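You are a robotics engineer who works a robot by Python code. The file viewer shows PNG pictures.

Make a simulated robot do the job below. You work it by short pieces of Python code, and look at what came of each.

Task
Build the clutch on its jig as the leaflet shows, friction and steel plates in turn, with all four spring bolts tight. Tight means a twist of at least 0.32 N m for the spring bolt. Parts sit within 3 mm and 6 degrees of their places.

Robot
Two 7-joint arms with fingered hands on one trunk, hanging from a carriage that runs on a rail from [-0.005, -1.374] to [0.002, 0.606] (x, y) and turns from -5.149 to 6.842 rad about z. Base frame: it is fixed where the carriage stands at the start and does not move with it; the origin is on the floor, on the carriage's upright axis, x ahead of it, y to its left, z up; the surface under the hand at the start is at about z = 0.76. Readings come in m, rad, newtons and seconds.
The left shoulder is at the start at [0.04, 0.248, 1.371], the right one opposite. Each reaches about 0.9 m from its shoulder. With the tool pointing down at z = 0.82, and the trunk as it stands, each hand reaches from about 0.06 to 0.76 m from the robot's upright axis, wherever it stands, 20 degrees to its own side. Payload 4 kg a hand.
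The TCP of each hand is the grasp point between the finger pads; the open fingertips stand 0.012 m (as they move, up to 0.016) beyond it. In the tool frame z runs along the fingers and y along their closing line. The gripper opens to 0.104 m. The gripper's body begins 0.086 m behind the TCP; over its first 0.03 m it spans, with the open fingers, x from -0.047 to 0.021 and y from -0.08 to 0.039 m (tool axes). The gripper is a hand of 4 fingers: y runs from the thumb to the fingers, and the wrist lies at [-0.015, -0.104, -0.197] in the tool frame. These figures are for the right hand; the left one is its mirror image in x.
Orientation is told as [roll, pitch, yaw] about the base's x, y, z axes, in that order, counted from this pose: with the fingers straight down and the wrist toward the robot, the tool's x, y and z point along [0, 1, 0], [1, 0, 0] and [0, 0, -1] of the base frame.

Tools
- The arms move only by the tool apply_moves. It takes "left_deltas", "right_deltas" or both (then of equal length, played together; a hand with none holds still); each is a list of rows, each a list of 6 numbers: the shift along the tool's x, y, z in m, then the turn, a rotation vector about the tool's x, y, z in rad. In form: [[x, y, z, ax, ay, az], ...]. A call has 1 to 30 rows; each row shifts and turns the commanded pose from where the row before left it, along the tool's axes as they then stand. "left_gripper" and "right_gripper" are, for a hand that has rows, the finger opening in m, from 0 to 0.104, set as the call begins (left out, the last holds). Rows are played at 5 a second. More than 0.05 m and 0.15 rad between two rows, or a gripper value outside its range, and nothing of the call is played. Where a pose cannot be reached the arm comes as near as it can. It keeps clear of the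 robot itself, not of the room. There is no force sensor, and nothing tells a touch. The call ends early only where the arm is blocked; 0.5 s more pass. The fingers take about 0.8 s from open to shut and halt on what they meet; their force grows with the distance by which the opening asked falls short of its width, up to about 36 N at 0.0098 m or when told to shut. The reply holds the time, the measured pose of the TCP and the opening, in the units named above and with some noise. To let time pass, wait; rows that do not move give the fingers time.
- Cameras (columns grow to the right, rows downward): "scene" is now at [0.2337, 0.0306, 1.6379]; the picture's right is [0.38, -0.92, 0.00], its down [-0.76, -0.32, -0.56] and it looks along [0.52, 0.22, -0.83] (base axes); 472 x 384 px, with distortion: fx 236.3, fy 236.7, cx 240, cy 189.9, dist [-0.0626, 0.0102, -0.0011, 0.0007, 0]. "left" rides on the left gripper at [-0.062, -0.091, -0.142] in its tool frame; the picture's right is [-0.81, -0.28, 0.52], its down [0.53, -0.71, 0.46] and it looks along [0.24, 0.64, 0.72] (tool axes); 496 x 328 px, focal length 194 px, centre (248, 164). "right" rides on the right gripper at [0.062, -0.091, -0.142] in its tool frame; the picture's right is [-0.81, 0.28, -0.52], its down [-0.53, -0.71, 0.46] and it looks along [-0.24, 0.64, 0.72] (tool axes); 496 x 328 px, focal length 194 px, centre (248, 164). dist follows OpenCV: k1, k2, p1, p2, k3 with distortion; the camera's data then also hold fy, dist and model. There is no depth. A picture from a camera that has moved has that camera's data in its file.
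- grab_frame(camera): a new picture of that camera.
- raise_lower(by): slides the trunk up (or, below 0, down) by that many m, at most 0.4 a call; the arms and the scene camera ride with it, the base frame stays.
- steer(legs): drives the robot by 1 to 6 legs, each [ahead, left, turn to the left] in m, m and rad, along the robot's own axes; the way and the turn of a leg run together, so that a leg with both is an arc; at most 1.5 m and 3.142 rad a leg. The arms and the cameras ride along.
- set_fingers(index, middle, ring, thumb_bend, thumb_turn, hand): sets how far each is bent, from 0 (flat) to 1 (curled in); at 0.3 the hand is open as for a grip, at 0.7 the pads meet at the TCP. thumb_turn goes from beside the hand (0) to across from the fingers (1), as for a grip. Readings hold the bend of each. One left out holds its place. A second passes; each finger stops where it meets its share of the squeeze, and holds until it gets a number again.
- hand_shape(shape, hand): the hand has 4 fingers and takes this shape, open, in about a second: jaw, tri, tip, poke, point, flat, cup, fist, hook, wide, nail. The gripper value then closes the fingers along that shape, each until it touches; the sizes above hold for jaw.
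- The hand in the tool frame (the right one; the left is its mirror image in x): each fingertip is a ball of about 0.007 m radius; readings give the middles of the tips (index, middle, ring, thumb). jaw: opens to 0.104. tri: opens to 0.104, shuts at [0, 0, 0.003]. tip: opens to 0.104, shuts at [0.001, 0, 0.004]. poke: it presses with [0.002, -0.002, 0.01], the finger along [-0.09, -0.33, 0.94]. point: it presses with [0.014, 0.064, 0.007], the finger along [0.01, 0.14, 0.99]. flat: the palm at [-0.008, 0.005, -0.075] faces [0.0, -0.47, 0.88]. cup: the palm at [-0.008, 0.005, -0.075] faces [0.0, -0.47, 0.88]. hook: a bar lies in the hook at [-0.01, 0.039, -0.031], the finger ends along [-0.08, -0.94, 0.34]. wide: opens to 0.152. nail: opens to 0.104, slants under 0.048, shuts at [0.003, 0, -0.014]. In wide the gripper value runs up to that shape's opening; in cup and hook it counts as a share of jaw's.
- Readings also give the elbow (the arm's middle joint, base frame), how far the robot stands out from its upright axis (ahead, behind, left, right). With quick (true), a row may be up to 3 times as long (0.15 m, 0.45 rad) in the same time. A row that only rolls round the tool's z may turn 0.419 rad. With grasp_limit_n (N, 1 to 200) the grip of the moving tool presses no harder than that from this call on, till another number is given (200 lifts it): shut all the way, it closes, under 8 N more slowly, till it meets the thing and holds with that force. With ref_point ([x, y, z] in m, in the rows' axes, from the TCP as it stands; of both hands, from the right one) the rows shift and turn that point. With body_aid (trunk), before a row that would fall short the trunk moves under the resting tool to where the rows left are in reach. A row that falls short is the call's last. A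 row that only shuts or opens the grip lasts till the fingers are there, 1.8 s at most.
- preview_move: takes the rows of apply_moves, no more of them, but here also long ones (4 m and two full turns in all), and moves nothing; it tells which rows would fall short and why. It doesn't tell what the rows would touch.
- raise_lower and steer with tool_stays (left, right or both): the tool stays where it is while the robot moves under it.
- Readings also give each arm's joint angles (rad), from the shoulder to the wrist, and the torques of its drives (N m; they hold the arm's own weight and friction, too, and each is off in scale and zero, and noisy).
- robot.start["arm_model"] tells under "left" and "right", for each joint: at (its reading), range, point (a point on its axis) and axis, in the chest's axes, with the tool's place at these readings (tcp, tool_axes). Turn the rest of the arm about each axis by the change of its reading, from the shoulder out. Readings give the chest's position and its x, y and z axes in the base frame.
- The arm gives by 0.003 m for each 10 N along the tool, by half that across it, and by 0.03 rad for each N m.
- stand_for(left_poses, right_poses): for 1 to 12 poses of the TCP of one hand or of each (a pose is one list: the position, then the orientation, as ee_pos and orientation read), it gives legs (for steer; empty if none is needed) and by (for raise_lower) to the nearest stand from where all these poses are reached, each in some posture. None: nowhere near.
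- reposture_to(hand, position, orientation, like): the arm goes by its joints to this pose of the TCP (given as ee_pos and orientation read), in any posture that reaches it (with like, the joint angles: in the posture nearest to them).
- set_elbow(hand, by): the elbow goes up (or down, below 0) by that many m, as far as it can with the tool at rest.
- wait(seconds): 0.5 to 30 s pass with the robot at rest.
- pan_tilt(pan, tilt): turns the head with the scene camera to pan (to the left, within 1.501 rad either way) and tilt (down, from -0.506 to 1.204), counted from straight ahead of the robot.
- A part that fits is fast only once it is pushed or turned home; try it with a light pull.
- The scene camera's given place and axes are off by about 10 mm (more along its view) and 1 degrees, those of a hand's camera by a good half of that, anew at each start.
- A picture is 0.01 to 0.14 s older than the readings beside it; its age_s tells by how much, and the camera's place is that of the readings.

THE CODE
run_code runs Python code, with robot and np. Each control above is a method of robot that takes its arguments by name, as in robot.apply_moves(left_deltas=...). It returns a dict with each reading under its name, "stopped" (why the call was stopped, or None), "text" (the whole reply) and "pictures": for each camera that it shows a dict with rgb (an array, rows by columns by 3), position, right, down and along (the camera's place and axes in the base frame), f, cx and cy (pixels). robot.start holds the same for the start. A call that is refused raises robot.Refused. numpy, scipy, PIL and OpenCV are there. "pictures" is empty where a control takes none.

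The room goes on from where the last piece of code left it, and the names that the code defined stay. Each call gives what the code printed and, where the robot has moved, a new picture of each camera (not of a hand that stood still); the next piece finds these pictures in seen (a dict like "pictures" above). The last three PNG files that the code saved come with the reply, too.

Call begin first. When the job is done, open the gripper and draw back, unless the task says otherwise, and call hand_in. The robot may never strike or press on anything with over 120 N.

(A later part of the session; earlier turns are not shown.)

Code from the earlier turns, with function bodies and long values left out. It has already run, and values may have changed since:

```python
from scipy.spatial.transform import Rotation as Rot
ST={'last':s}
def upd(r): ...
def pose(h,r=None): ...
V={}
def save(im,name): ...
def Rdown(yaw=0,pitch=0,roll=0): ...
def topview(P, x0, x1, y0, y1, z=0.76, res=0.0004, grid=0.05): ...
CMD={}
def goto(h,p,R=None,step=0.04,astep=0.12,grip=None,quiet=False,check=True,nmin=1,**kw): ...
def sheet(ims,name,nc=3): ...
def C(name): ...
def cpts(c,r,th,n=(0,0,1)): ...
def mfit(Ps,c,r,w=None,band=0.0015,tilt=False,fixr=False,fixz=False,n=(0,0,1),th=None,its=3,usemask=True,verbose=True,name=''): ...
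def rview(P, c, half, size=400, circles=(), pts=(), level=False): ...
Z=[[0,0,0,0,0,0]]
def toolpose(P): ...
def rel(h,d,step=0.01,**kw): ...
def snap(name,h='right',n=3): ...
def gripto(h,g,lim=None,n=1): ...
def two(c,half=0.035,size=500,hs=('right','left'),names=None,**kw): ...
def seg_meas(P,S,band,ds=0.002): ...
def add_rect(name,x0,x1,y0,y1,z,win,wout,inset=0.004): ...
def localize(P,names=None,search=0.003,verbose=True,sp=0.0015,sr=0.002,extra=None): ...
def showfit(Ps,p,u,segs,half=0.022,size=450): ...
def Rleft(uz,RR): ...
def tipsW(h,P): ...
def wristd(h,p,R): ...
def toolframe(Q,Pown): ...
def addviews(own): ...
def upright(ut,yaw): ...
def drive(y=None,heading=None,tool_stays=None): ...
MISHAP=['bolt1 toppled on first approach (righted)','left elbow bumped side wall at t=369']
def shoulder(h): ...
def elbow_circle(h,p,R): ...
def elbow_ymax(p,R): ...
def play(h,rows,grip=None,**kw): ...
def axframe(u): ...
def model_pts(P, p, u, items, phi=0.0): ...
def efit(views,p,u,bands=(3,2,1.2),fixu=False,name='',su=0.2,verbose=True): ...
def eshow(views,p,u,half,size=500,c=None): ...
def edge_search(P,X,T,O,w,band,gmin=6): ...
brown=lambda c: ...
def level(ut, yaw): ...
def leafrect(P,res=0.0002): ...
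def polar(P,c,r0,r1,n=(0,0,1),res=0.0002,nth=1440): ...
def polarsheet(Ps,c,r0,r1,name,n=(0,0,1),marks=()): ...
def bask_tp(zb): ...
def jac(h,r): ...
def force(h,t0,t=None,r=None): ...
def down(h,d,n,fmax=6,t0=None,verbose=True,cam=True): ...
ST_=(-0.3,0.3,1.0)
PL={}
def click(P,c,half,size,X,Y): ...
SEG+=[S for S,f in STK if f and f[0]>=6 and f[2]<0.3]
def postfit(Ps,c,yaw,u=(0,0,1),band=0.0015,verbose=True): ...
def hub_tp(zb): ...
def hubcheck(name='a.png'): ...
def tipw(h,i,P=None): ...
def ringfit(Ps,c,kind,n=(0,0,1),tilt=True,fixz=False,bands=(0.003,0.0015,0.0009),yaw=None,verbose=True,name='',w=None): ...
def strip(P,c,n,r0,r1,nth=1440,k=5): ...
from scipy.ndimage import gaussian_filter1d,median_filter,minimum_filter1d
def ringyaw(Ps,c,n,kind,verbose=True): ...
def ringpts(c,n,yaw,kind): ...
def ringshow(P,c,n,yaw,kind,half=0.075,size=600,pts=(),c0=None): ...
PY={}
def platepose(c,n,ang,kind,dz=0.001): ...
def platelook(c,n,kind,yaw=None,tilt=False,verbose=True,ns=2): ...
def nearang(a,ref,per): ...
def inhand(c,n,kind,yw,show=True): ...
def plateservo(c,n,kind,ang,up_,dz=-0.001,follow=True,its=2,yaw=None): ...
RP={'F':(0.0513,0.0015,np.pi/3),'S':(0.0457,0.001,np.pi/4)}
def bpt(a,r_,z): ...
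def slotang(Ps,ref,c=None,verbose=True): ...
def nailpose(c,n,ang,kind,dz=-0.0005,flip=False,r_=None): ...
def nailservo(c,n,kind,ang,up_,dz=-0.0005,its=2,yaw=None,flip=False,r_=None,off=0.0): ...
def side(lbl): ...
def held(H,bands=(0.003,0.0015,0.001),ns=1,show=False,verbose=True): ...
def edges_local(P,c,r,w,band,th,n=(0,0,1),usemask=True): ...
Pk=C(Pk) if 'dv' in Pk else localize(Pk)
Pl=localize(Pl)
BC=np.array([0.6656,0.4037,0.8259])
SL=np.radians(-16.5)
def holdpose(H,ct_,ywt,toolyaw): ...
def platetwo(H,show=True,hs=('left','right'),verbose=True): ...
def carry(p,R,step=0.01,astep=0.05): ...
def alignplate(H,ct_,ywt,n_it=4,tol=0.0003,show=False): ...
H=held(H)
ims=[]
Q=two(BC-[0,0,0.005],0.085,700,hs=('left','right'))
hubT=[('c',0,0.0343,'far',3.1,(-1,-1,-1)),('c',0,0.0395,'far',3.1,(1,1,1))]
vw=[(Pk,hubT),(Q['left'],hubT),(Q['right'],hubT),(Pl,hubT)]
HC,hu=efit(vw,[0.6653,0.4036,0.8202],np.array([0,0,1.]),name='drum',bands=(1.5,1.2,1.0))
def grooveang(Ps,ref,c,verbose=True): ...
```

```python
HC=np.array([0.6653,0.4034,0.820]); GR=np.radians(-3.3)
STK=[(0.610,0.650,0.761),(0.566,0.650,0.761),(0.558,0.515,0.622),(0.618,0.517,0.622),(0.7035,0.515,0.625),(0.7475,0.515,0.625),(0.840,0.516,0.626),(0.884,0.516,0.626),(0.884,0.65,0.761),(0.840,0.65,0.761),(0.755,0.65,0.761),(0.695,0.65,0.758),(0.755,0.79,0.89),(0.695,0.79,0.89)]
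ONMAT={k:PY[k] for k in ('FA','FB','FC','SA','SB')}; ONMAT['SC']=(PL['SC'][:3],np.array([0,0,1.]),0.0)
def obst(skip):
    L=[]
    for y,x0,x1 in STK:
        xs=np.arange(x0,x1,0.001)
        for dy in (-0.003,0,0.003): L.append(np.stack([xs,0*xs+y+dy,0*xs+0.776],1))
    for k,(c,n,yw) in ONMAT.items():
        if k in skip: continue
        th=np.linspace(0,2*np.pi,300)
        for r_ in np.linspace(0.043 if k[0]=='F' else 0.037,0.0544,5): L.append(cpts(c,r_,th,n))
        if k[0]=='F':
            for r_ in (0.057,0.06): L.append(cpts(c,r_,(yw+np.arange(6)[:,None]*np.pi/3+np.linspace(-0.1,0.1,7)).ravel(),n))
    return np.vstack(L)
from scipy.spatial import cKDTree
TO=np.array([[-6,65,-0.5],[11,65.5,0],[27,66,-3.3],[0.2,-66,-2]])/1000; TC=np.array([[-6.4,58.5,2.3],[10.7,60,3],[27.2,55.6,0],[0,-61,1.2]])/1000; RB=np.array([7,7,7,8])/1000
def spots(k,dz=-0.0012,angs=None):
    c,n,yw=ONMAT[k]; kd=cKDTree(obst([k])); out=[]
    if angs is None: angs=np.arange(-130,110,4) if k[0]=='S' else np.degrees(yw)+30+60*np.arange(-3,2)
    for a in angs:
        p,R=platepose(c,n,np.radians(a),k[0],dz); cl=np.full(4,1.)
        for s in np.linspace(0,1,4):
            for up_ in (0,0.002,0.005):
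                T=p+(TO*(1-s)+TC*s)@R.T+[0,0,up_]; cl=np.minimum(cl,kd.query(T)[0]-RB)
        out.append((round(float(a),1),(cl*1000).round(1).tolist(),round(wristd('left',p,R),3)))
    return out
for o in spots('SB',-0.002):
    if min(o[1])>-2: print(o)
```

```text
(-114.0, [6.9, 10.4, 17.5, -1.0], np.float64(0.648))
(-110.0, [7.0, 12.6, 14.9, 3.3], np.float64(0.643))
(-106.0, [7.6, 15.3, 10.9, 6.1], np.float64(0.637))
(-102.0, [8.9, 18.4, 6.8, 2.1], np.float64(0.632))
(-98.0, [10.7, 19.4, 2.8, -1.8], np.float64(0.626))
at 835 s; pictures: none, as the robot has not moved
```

```python
def approach(k,a,dz,zc=0.875,mid=None):
    c,n,yw=ONMAT[k]; kind=k[0]; ang=np.radians(a); p,R=platepose(c,n,ang,kind,dz)
    p0=CMD['left'][0]
    if p0[2]<zc: goto('left',[p0[0],p0[1],zc],None,step=0.02,quiet=True)
    goto('left',[p[0],p[1],zc-0.01],R,step=0.03,astep=0.1,quiet=True,grip=0.118,grasp_limit_n=200); print('elbow',ST['last']['left_elbow'],ST['last']['left_joint angles'])
    goto('left',p+[0,0,0.02],R,step=0.015,quiet=True)
    P,Q,c,n,yw,ang=plateservo(c,n,kind,ang,0.02,dz=dz,yaw=yw)
    ok,t0=down('left',[0,0,-0.005],4,fmax=3,cam=False,verbose=False); assert ok
    P,Q,c,n,yw,ang=plateservo(c,n,kind,ang,0.0,dz=dz,yaw=yw)
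    q,Rq=toolpose(P); H=dict(c=Rq.T@(c-q),n=Rq.T@n,kind=kind)
    return H,t0
def closelift(H,t0,lim,nlog=3):
    H=held(H,show=True)
    r=gripto('left',0.098,lim=lim,n=8); H=held(H); print('F',force('left',t0).round(1))
    for i in range(2):
        rel('left',[0,0,0.004],step=0.002,quiet=True); H=held(H,show=i==1)
    for i in range(nlog):
        r=upd(robot.wait(seconds=1.5)); H=held(H,show=i==nlog-1)
    return H
ims=[]; H,t0=approach('SB',-106,-0.002); H=held(H,show=True); sheet(ims,'a.png',1)
```

```text
elbow [0.32, 0.8296, 1.0067] [1.04, 0.691, -0.621, 0.979, 1.593, -1.908, -1.635]
 S c [0.6159 0.7105 0.7801] n [0.022 0.011 1.   ] pts 128 inl 0.74 rms 0.21
  err [ 0.5  1.3 -3.9] [3. 1. 4.] yaw 31.58
 S c [0.6161 0.712  0.7788] n [0.022 0.011 1.   ] pts 119 inl 0.71 rms 0.21
  err [-0.7  0.1 -1.5] [1. 3. 3.] yaw 31.46
 S c [0.6151 0.7107 0.7787] n [0.022 0.011 1.   ] pts 114 inl 0.67 rms 0.22
  err [ 0.9 -1.1 -0.3] [1. 3. 3.] yaw 31.33
 S c [0.6163 0.7116 0.7809] n [0.022 0.011 1.   ] pts 116 inl 0.83 rms 0.22
  err [0.9 0.2 2.2] [2. 1. 4.] yaw 30.97
 S c [0.6168 0.7106 0.7816] n [0.022 0.011 1.   ] pts 111 inl 0.86 rms 0.22
  err [ 0.  -0.1  1.1] [2. 2. 2.] yaw 30.86
 S c [0.6179 0.7115 0.7813] n [0.022 0.011 1.   ] pts 106 inl 0.87 rms 0.19
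  err [-0.2  0.1 -0.2] [ 1. -0.  5.] yaw 30.63
t=844.6 z 0.7811 c [ 5.2  0.1 -0.4] n [0.005 0.036] ang 7.8 r,h [[66.5, 2.9], [65.6, 2.2], [69.6, 6.2], [65.9, -0.9]] gap 0.1157
at 845 s; pictures: scene, left, a.png
```

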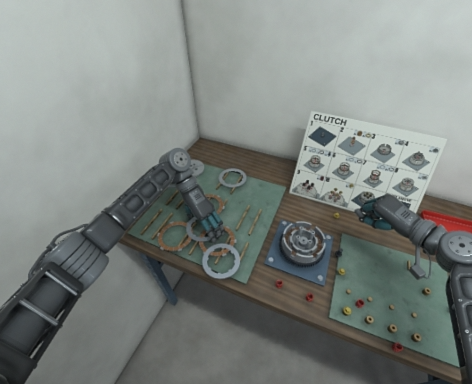

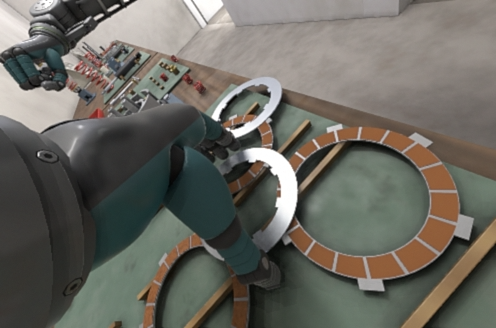

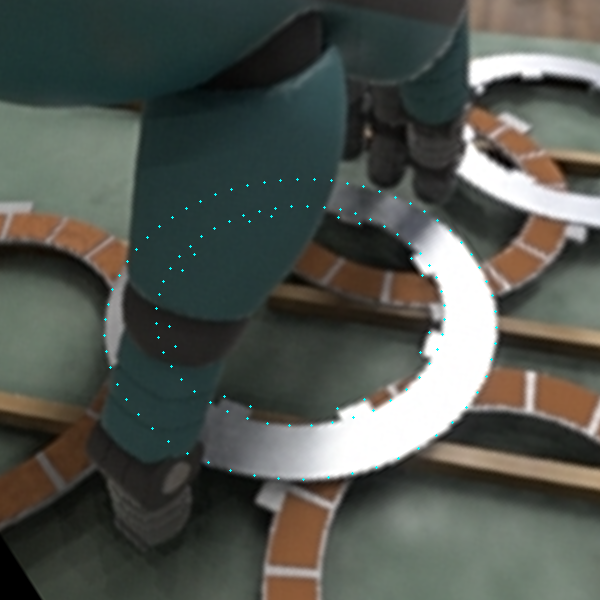

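```python
ims=[]
P,Q,c,n,yw,ang=plateservo(np.array([0.6175,0.7115,0.7813]),np.array([0,0,1.]),'S',np.radians(-106),0.0,dz=-0.002,yaw=np.radians(30.5))
H=closelift(H,t0,2.0); sheet(ims,'a.png',3)
```

```text
S c [0.6177 0.7114 0.7811] n [0. 0. 1.] pts 110 inl 0.85 rms 0.16
  err [-0.4  0.1 -0.5] [ 12. -22.   5.] yaw 31.37
 S c [0.6172 0.712  0.781 ] n [0. 0. 1.] pts 119 inl 0.88 rms 0.19
  err [0.4 0.4 0.4] [ 9. -8. -5.] yaw 31.65
 S c [0.6169 0.712  0.7823] n [0. 0. 1.] pts 109 inl 0.93 rms 0.18
  err [-0.6 -0.4 -0.3] [-4. -3.  4.] yaw 31.45
t=845.5 z 0.7826 c [ 4.8 -0.2 -0.8] n [0.037 0.032] ang 8.2 r,h [[66.8, 1.9], [66.0, 1.8], [70.0, 6.3], [65.6, -1.2]] gap 0.1157
t=847.6 grip left 0.098 -> gap 0.1028 tips [[-0.006, 0.0575, 0.0028], [0.0109, 0.0601, 0.0034], [0.0278, 0.0551, 0.0001], [-0.0004, -0.0592, 0.0016]]
t=847.6 z 0.7817 c [ 6.  -2.2  0.5] n [-0.001  0.015] ang 8.5 r,h [[60.9, -1.4], [62.6, -2.0], [61.3, 1.2], [57.3, -1.9]] gap 0.1028
F [-0.  -0.2  1.4]
t=848.4 z 0.7811 c [ 6.4 -2.3  2.9] n [0.022 0.006] ang 8.2 r,h [[60.6, 0.2], [62.5, 0.0], [61.2, 3.6], [57.3, 0.8]] gap 0.1026
t=849.2 z 0.7799 c [ 7.6 -0.9  8.6] n [-0.001  0.017] ang 8.4 r,h [[57.9, 5.5], [58.4, 5.4], [59.4, 9.4], [55.2, 4.3]] gap 0.0975
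t=850.8 z 0.7801 c [ 7.8 -2.5  8.6] n [0.   0.02] ang 7.8 r,h [[57.2, 4.2], [58.3, 5.9], [58.0, 9.7], [53.6, 4.2]] gap 0.0969
t=852.3 z 0.7801 c [ 7.8 -2.5  8.7] n [-0.002  0.018] ang 8.0 r,h [[57.1, 4.2], [58.3, 5.8], [56.4, 9.7], [53.6, 4.3]] gap 0.0969
t=853.8 z 0.7801 c [ 7.9 -2.5  8.7] n [-0.001  0.016] ang 8.0 r,h [[57.1, 4.1], [58.3, 5.7], [56.4, 9.6], [53.6, 4.4]] gap 0.0969
at 854 s; pictures: scene, left, a.png
```

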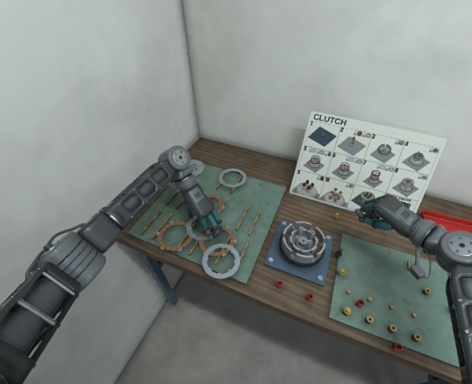

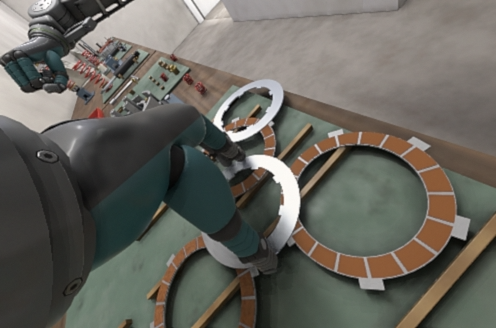

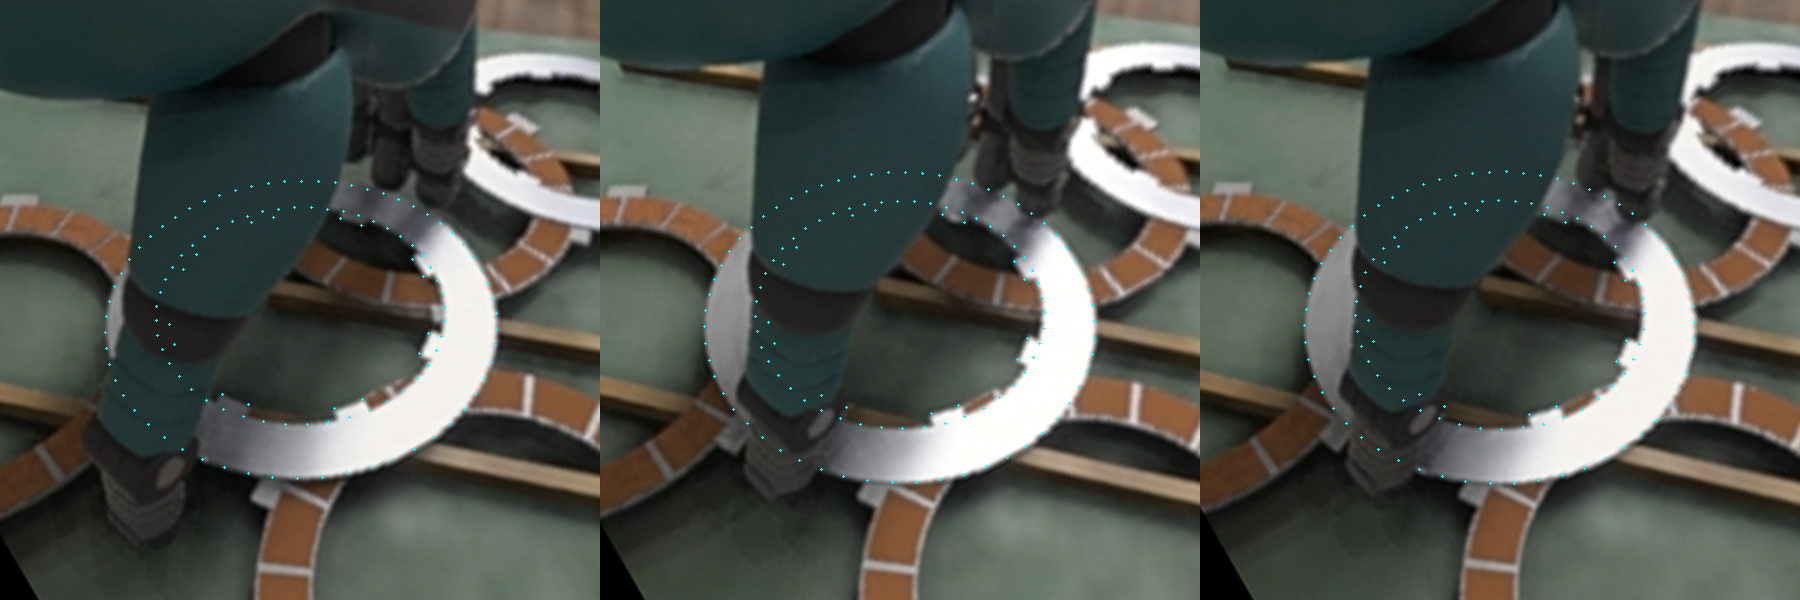

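```python
P=snap('t','left',3); Q=C(P); q,Rq=toolpose(P); print(q,pose('left')[0])
for k in ('FB','FC'):
    c,n=ringfit([Q],ONMAT[k][0],'F',tilt=False,yaw=None,bands=(0.004,0.002,0.001),name=k)
cs=q+Rq@H['c']
for z in (0.776,0.777,0.778,0.779,0.780,0.781):
    cc=Q['position']+(cs-Q['position'])*(z-Q['position'][2])/(cs[2]-Q['position'][2])
    xo=mfit([Q],cc,0.0544,ST_,band=0.002,fixz=True,usemask=False,name=f'{z} out',th=np.radians(np.arange(60,255,3)))
    xi=mfit([Q],cc,0.0405,-np.array(ST_),band=0.0015,fixz=True,usemask=False,name=f'{z} in ',th=np.radians(np.arange(60,255,3)))
save(rview(Q,cs,0.07,1000,circles=[(cs,0.0544),(cs,0.0405)]),'a.png')
```

```text
[0.61279417 0.71492763 0.78884705] [0.6124 0.7152 0.7903]
FB F c [0.5565 0.7784 0.7782] n [0. 0. 1.] pts 211 inl 0.87 rms 0.21
FC F c [0.5929 0.6516 0.7785] n [0. 0. 1.] pts 91 inl 0.8 rms 0.22
0.776 out c [0.6211 0.7113 0.776 ] r 0.0554 tilt [0. 0.] views 1 pts 48 inl 0.96 rms 0.16
0.776 in  c [0.6218 0.7115 0.776 ] r 0.0412 tilt [0. 0.] views 1 pts 42 inl 0.93 rms 0.14
0.777 out c [0.621 0.712 0.777] r 0.055 tilt [0. 0.] views 1 pts 48 inl 0.96 rms 0.16
0.777 in  c [0.6216 0.7122 0.777 ] r 0.041 tilt [0. 0.] views 1 pts 42 inl 0.93 rms 0.14
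0.778 out c [0.6208 0.7128 0.778 ] r 0.0547 tilt [0. 0.] views 1 pts 48 inl 0.96 rms 0.16
0.778 in  c [0.6214 0.713  0.778 ] r 0.0407 tilt [0. 0.] views 1 pts 42 inl 0.93 rms 0.14
0.779 out c [0.6206 0.7135 0.779 ] r 0.0543 tilt [0. 0.] views 1 pts 48 inl 0.96 rms 0.15
0.779 in  c [0.6212 0.7137 0.779 ] r 0.0404 tilt [0. 0.] views 1 pts 42 inl 0.93 rms 0.14
0.78 out c [0.6204 0.7143 0.78  ] r 0.054 tilt [0. 0.] views 1 pts 48 inl 0.96 rms 0.15
0.78 in  c [0.621  0.7145 0.78  ] r 0.0402 tilt [0. 0.] views 1 pts 42 inl 0.93 rms 0.14
0.781 out c [0.6202 0.715  0.781 ] r 0.0536 tilt [0. 0.] views 1 pts 48 inl 0.96 rms 0.15
0.781 in  c [0.6208 0.7152 0.781 ] r 0.0399 tilt [0. 0.] views 1 pts 42 inl 0.93 rms 0.14
at 854 s; pictures: a.png
```

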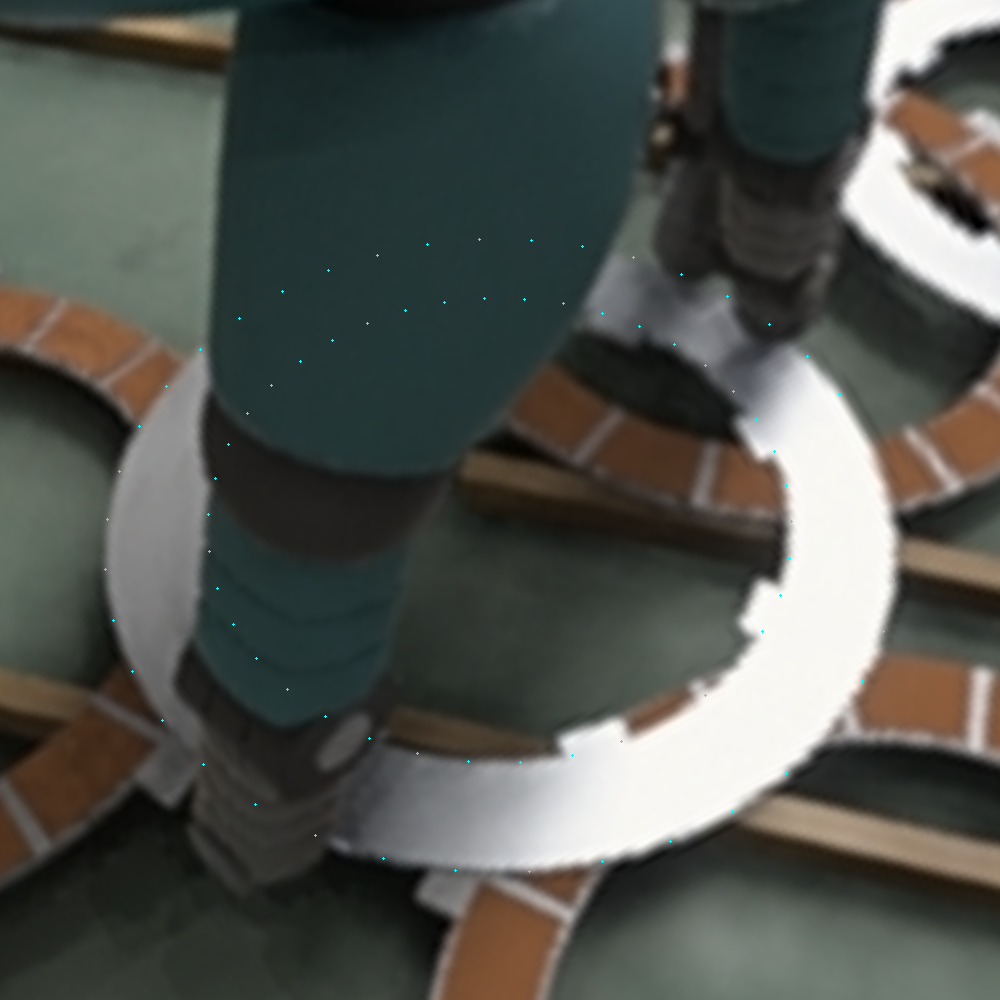

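```python
print(force('left',t0).round(1))
rel('left',[0,0,0.015],step=0.005,quiet=True); play('left',Z*2,grip=0.118,grasp_limit_n=200)
goto('left',[0.62,0.72,0.86],None,step=0.02,quiet=True)
P=snap('q0','left',3); Q0=localize(P)
goto('left',[0.64,0.78,0.86],Rdown(-0.3),quiet=True); P=snap('q1','left',3); Q1=localize(P)
goto('left',[0.60,0.80,0.86],Rdown(0.2),quiet=True); P=snap('q2','left',3); Q2=localize(P)
def survey(Ps,ks,show=True):
    for k in ks:
        c,n,yw=ONMAT[k]; c2,n2=ringfit(Ps,c,k[0],n,bands=(0.005,0.003,0.0015,0.001),verbose=False); y2=ringyaw(Ps,c2,n2,k[0]); c2,n2=ringfit(Ps,c2,k[0],n2,yaw=y2,bands=(0.001,),name=k); print('   moved',((c2-c)*1000).round(1)); ONMAT[k]=(c2,n2,y2)
survey([Q1,Q2],['FA','FB','FC','SB'])
im=topview(Q2,0.47,0.80,0.55,0.88,z=0.780,res=0.0004); im2=topview(Q1,0.47,0.80,0.55,0.88,z=0.780,res=0.0004); sheet([im,im2],'a.png',2)
```

```text
[-0.3 -0.7  1.7]
loc left [] 5 dv [ 0.4 -1.6  0.7  1.5  0.6 -3.4] sd [0.81 0.13 0.34 0.82 1.28 1.25] med res 0.34
lowered left elbow [0.2731, 0.8258, 0.9272]
loc left [] 11 dv [-1.2 -0.1 -0.8 -1.  -1.3 -1.9] sd [0.49 0.23 0.34 1.4  1.35 1.19] med res 0.37
loc left [] 6 dv [0.1 0.1 1.3 0.  0.8 0. ] sd [1.5  0.16 0.25 1.2  1.43 0.61] med res 0.35
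 yaw deg [44.01 43.95] -> 43.98
FA F c [0.7026 0.743  0.7799] n [-0.017  0.002  1.   ] pts 279 inl 0.74 rms 0.21
   moved [ 0.4 -0.3  1.1]
 yaw deg [47.01 47.27] -> 47.14
FB F c [0.5547 0.777  0.7792] n [-0.001  0.054  0.999] pts 192 inl 0.85 rms 0.18
   moved [-4.3 -5.5 -0.7]
 yaw deg [49.05 49.34] -> 49.2
FC F c [0.5907 0.65   0.7816] n [-0.    -0.016  1.   ] pts 219 inl 0.72 rms 0.21
   moved [0.6 0.5 1.5]
 yaw deg [31.4  31.44] -> 31.42
SB S c [0.6192 0.7125 0.7825] n [ 0.039 -0.011  0.999] pts 334 inl 0.8 rms 0.18
   moved [4.2 0.1 0.1]
at 865 s; pictures: scene, left, a.png
```

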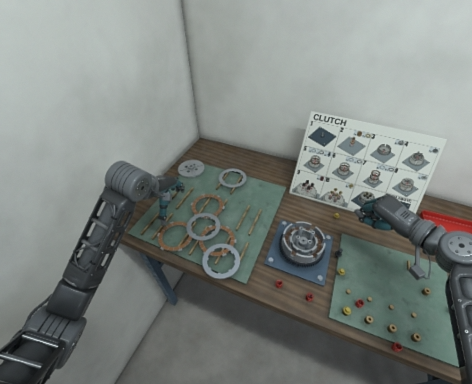

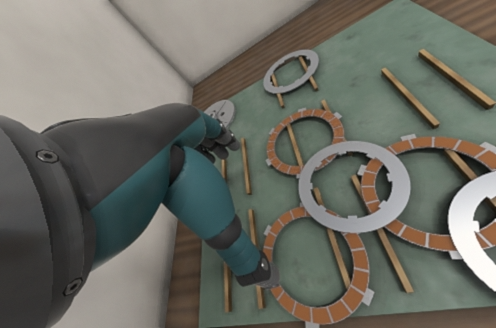

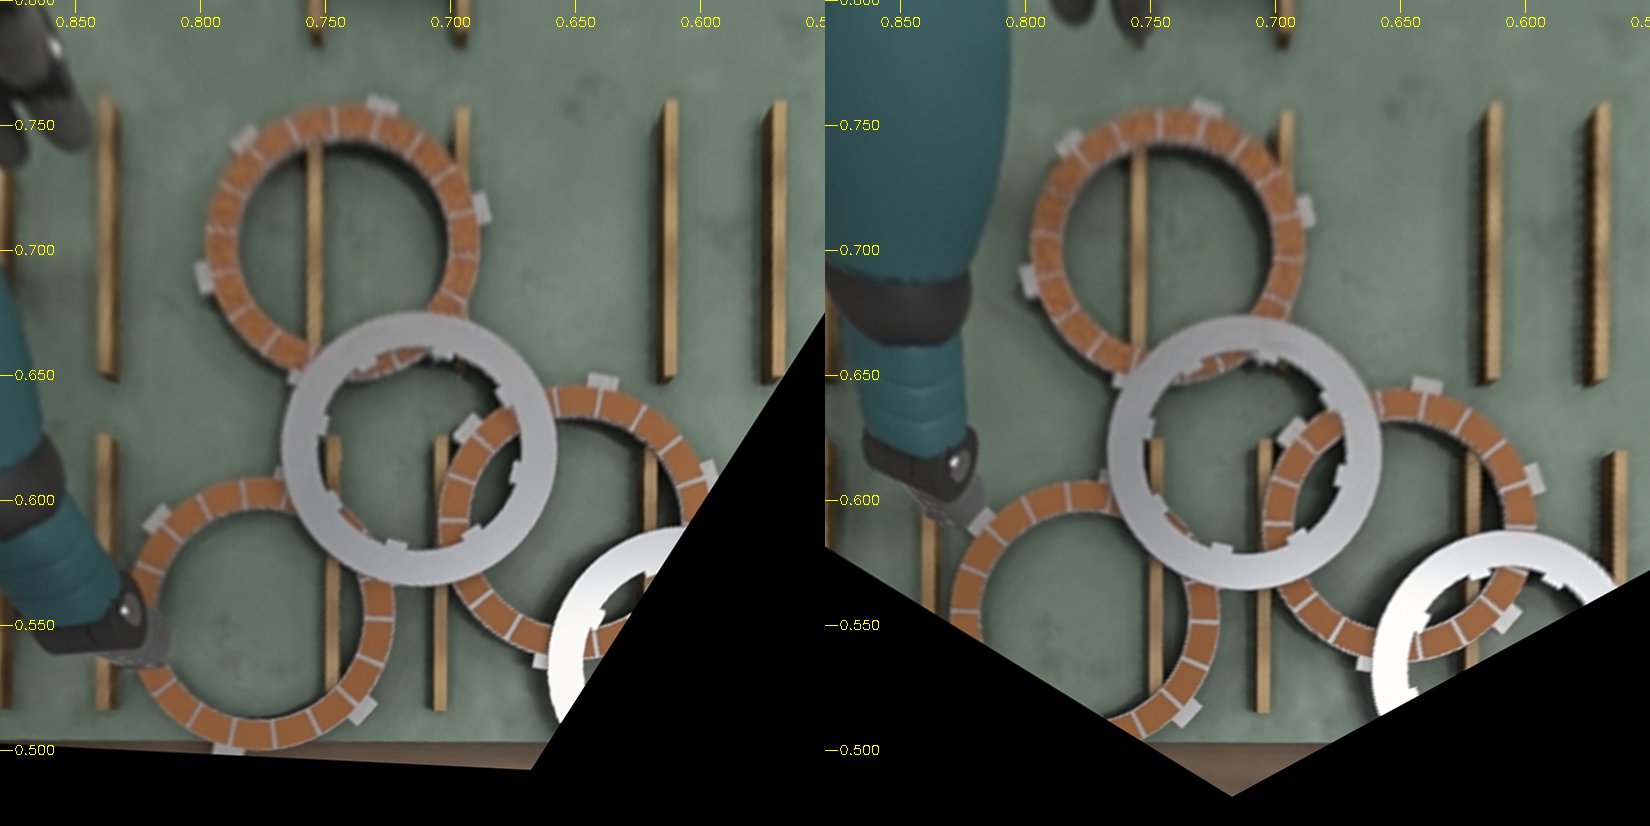

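```python
o=[x for x in spots('SB',-0.004,np.arange(-120,-90,2))]; 
for x in o: print(x)
best=max(o,key=lambda x:min(x[1]))[0]; print(best)
ims=[]; H,t0=approach('SB',best,-0.004); H=held(H,show=True)
r=gripto('left',0.098,lim=3,n=8); H=held(H,show=True); print('F',force('left',t0).round(1))
rel('left',[0,0,0.003],step=0.0015,quiet=True); H=held(H,show=True); print('F',force('left',t0).round(1))
sheet(ims,'a.png',3)
```

```text
(-120.0, [9.4, 11.1, 15.6, -6.1], np.float64(0.662))
(-118.0, [9.6, 11.8, 17.3, -5.9], np.float64(0.66))
(-116.0, [9.4, 12.6, 17.3, -5.1], np.float64(0.657))
(-114.0, [9.3, 13.6, 15.3, -3.5], np.float64(0.655))
(-112.0, [9.4, 14.7, 13.3, -1.5], np.float64(0.652))
(-110.0, [9.6, 15.9, 11.3, 0.5], np.float64(0.65))
(-108.0, [9.9, 17.3, 9.3, 2.6], np.float64(0.647))
(-106.0, [10.5, 18.7, 7.3, 4.6], np.float64(0.644))
(-104.0, [11.1, 20.3, 5.2, 6.7], np.float64(0.641))
(-102.0, [11.9, 19.9, 3.1, 8.8], np.float64(0.638))
(-100.0, [12.9, 18.1, 1.1, 8.1], np.float64(0.635))
(-98.0, [13.9, 16.1, -1.0, 6.1], np.float64(0.632))
(-96.0, [15.1, 14.1, -3.0, 4.2], np.float64(0.629))
(-94.0, [16.4, 12.1, -5.0, 2.3], np.float64(0.626))
(-92.0, [17.8, 10.0, -6.3, 0.5], np.float64(0.623))
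-104.0
elbow [0.3232, 0.8237, 1.0017] [1.038, 0.668, -0.597, 0.97, 1.545, -1.913, -1.592]
 S c [0.6213 0.7136 0.7815] n [ 0.039 -0.011  0.999] pts 127 inl 0.76 rms 0.21
  err [ 0.8  3.3 -2. ] [-1. -0.  0.] yaw 31.63
 S c [0.6203 0.7122 0.779 ] n [ 0.039 -0.011  0.999] pts 127 inl 0.72 rms 0.21
  err [-0.6 -0.7 -2.2] [-1.  2. -1.] yaw 31.81
 S c [0.6199 0.7144 0.7792] n [ 0.039 -0.011  0.999] pts 122 inl 0.78 rms 0.22
  err [-0.   0.4 -0. ] [-1. -1. -1.] yaw 31.62
 S c [0.6211 0.7138 0.7806] n [ 0.039 -0.011  0.999] pts 116 inl 0.84 rms 0.21
  err [-0.2  1.4  1.5] [-0.  0.  0.] yaw 31.46
 S c [0.6201 0.7133 0.7812] n [ 0.039 -0.011  0.999] pts 114 inl 0.78 rms 0.22
  err [0.1 0.8 0.6] [-0.  3.  0.] yaw 31.41
 S c [0.62   0.7145 0.7804] n [ 0.039 -0.011  0.999] pts 115 inl 0.8 rms 0.23
  err [ 0.6 -0.3 -0.3] [-2.  1. -0.] yaw 31.33
t=878.8 z 0.7807 c [ 6.1  0.9 -2.7] n [-0.03   0.016] ang 5.8 r,h [[66.5, -0.3], [65.4, -1.8], [68.0, 1.2], [67.2, -2.5]] gap 0.1184
t=880.9 grip left 0.098 -> gap 0.0989 tips [[-0.0063, 0.0586, 0.0013], [0.011, 0.0596, 0.0033], [0.0269, 0.057, 0.0001], [-0.0002, -0.0582, 0.0022]]
t=880.9 z 0.7798 c [ 7.3 -1.1 -1.8] n [-0.039  0.017] ang 6.6 r,h [[61.2, -1.6], [60.9, -4.2], [61.3, -1.7], [57.6, -4.7]] gap 0.0989
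F [ 0.1 -0.1  0.8]
t=881.8 z 0.7814 c [ 7.7 -1.8 -1.2] n [-0.017  0.023] ang 6.5 r,h [[61.4, -2.2], [61.3, -3.0], [61.9, -0.2], [58.4, -3.6]] gap 0.0973
F [-0.  -0.1 -0.4]
at 882 s; pictures: scene, left, a.png
```

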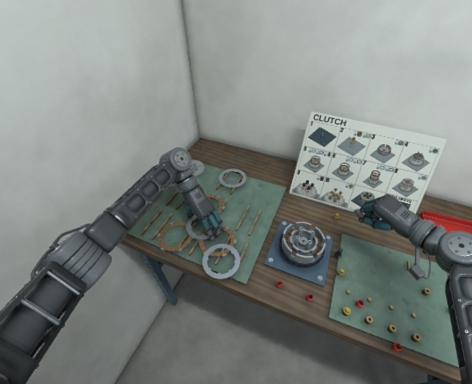

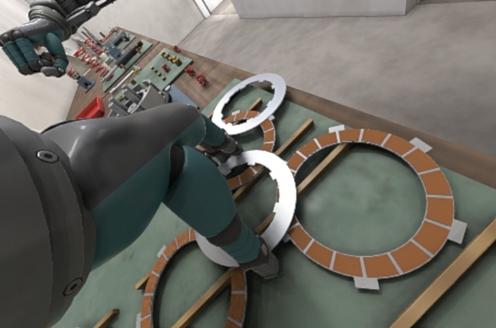

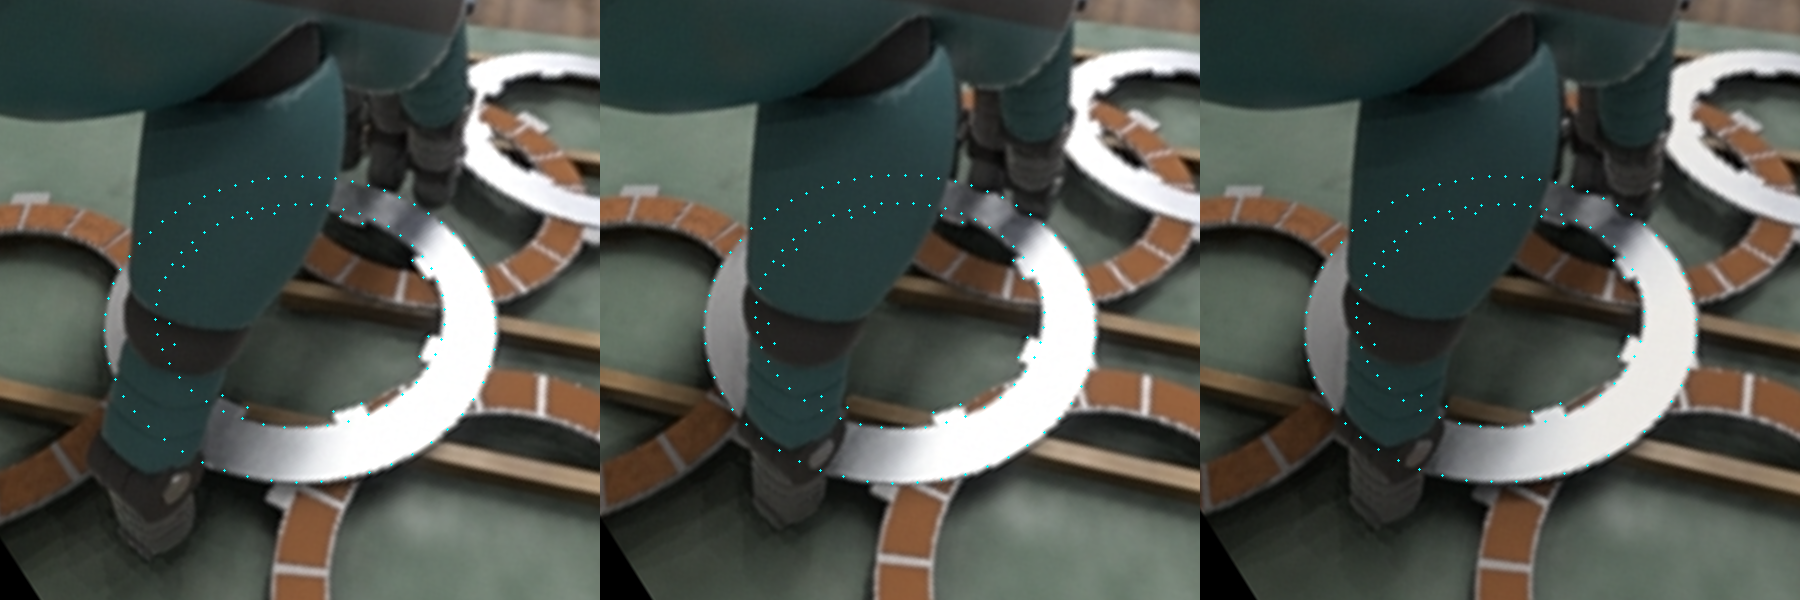

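```python
ims=[]
rel('left',[0,0,0.005],step=0.0025,quiet=True); H=held(H,show=True)
for i in range(5):
    r=upd(robot.wait(seconds=1.5)); H=held(H,show=i in (1,4))
sheet(ims,'a.png',3)
```

```text
t=883.0 z 0.7836 c [ 8.7 -3.   4. ] n [-0.061 -0.028] ang 5.8 r,h [[60.6, -0.8], [60.3, -2.3], [61.7, 1.1], [55.2, 4.5]] gap 0.1005
t=884.5 z 0.7841 c [ 8.8 -3.2  3.5] n [-0.06  -0.036] ang 6.0 r,h [[62.6, -1.0], [60.5, -3.4], [61.9, 0.0], [55.0, 4.4]] gap 0.0999
t=886.0 z 0.7832 c [ 9.6 -4.3  4.7] n [-0.055 -0.028] ang 5.6 r,h [[60.9, -0.3], [59.8, -0.9], [62.7, 1.8], [53.8, 4.0]] gap 0.0992
t=887.6 z 0.7833 c [ 9.7 -4.4  4.5] n [-0.056 -0.034] ang 5.8 r,h [[61.0, -0.8], [59.9, -1.4], [62.8, 1.3], [53.6, 4.4]] gap 0.0956
t=889.1 z 0.7834 c [ 9.5 -4.8  4.4] n [-0.058 -0.026] ang 6.1 r,h [[61.4, -0.4], [60.3, -1.1], [64.2, 1.6], [53.7, 4.3]] gap 0.096
t=890.6 z 0.7833 c [ 9.6 -4.8  4.5] n [-0.059 -0.026] ang 6.2 r,h [[61.4, -0.3], [60.3, -0.9], [64.2, 1.7], [53.7, 4.4]] gap 0.096
at 891 s; pictures: scene, left, a.png
```

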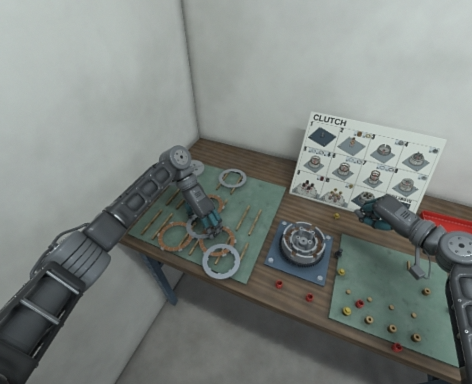

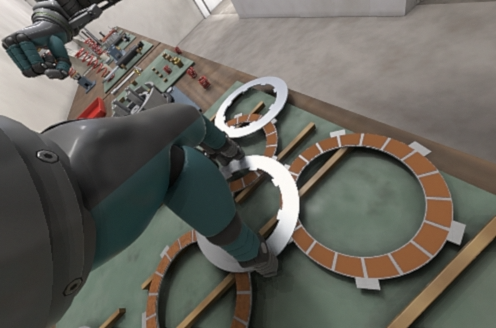

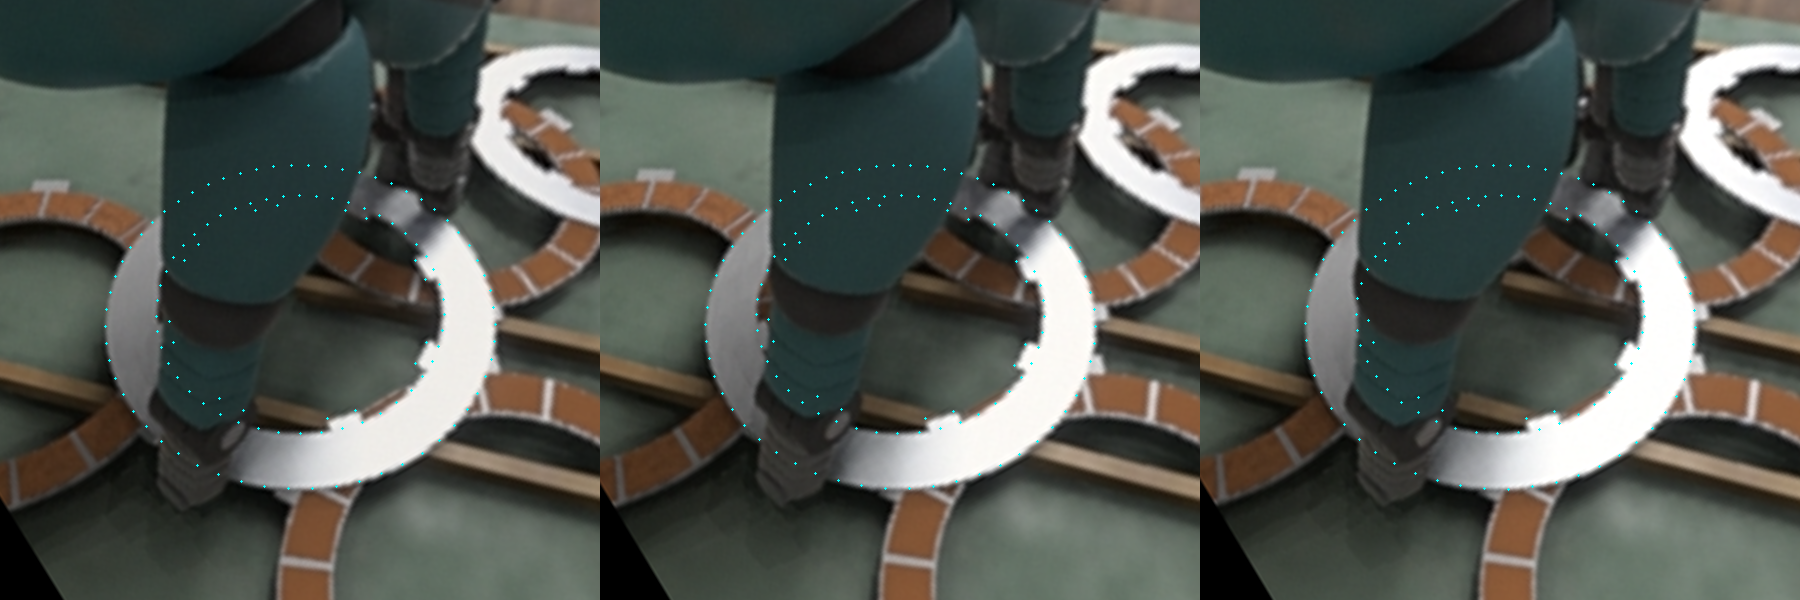

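```python
MISHAP.append('steel plate slipped twice from wide grip while still on the pile')
rel('left',[0,0,-0.003],quiet=True); play('left',Z*3,grip=0.118,grasp_limit_n=200)
rel('left',[0,0,0.09],step=0.02,quiet=True)
goto('left',[0.66,0.55,0.89],Rdown(-0.33),step=0.03,quiet=True)
goto('left',[0.69,0.42,0.88],Rdown(-0.33),step=0.03,quiet=True)
ims=[]
for g in (0.14,0.13,0.124,0.116):
    play('left',Z*3,grip=g,grasp_limit_n=200); side(f'wide {g}')
upd(robot.hand_shape(shape='cup',hand='left')); side('cup open')
for g in (0.085,0.065):
    play('left',Z*3,grip=g,grasp_limit_n=200); side(f'cup {g}')
upd(robot.hand_shape(shape='nail',hand='left')); side('nail open')
upd(robot.hand_shape(shape='tri',hand='left')); side('tri open')
sheet(ims,'a.png',3)
```

```text
wide 0.14 [0.19, 0.2, 0.18, 0.0, 1.0] [[-5.9, 75.6, -8.3], [11.5, 77.2, -8.0], [26.5, 76.8, -11.8], [-0.3, -77.9, -10.3]]
wide 0.13 [0.23, 0.23, 0.21, 0.0, 1.0] [[-6.0, 70.7, -6.2], [11.0, 72.2, -3.2], [26.6, 71.4, -7.9], [0.0, -71.4, -5.9]]
wide 0.124 [0.25, 0.25, 0.23, 0.0, 1.0] [[-6.2, 69.3, -2.5], [10.5, 68.6, -2.1], [27.3, 68.5, -5.9], [0.1, -70.1, -4.5]]
wide 0.116 [0.27, 0.27, 0.26, 0.14, 0.97] [[-5.8, 65.0, -0.4], [11.3, 65.2, 0.8], [26.9, 64.7, -3.0], [0.3, -65.7, -2.1]]
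cup open [0.0, 0.0, 0.0, 0.75, 0.25] [[-19.0, 99.1, -27.9], [8.2, 109.7, -24.6], [37.9, 101.1, -28.4], [-54.4, 39.6, -34.7]]
cup 0.085 [0.01, 0.01, 0.01, 0.75, 0.25] [[-18.9, 93.7, -22.4], [9.1, 104.2, -16.9], [36.3, 95.4, -22.2], [-54.4, 39.6, -34.7]]
cup 0.065 [0.07, 0.06, 0.06, 0.34, 0.24] [[-18.2, 87.4, -17.4], [8.4, 98.2, -10.6], [37.0, 90.2, -16.3], [-54.6, 41.6, -34.6]]
nail open [0.3, 0.93, 0.95, 0.33, 0.98] [[-0.9, 57.9, 3.0], [8.8, -2.8, -47.2], [25.1, -6.9, -55.5], [-1.6, -59.8, 2.3]]
tri open [0.32, 0.3, 0.95, 0.3, 0.97] [[-7.6, 54.9, 3.9], [9.2, 59.3, 3.5], [25.1, -6.9, -55.5], [-0.3, -60.3, 2.5]]
at 914 s; pictures: scene, left, a.png
```

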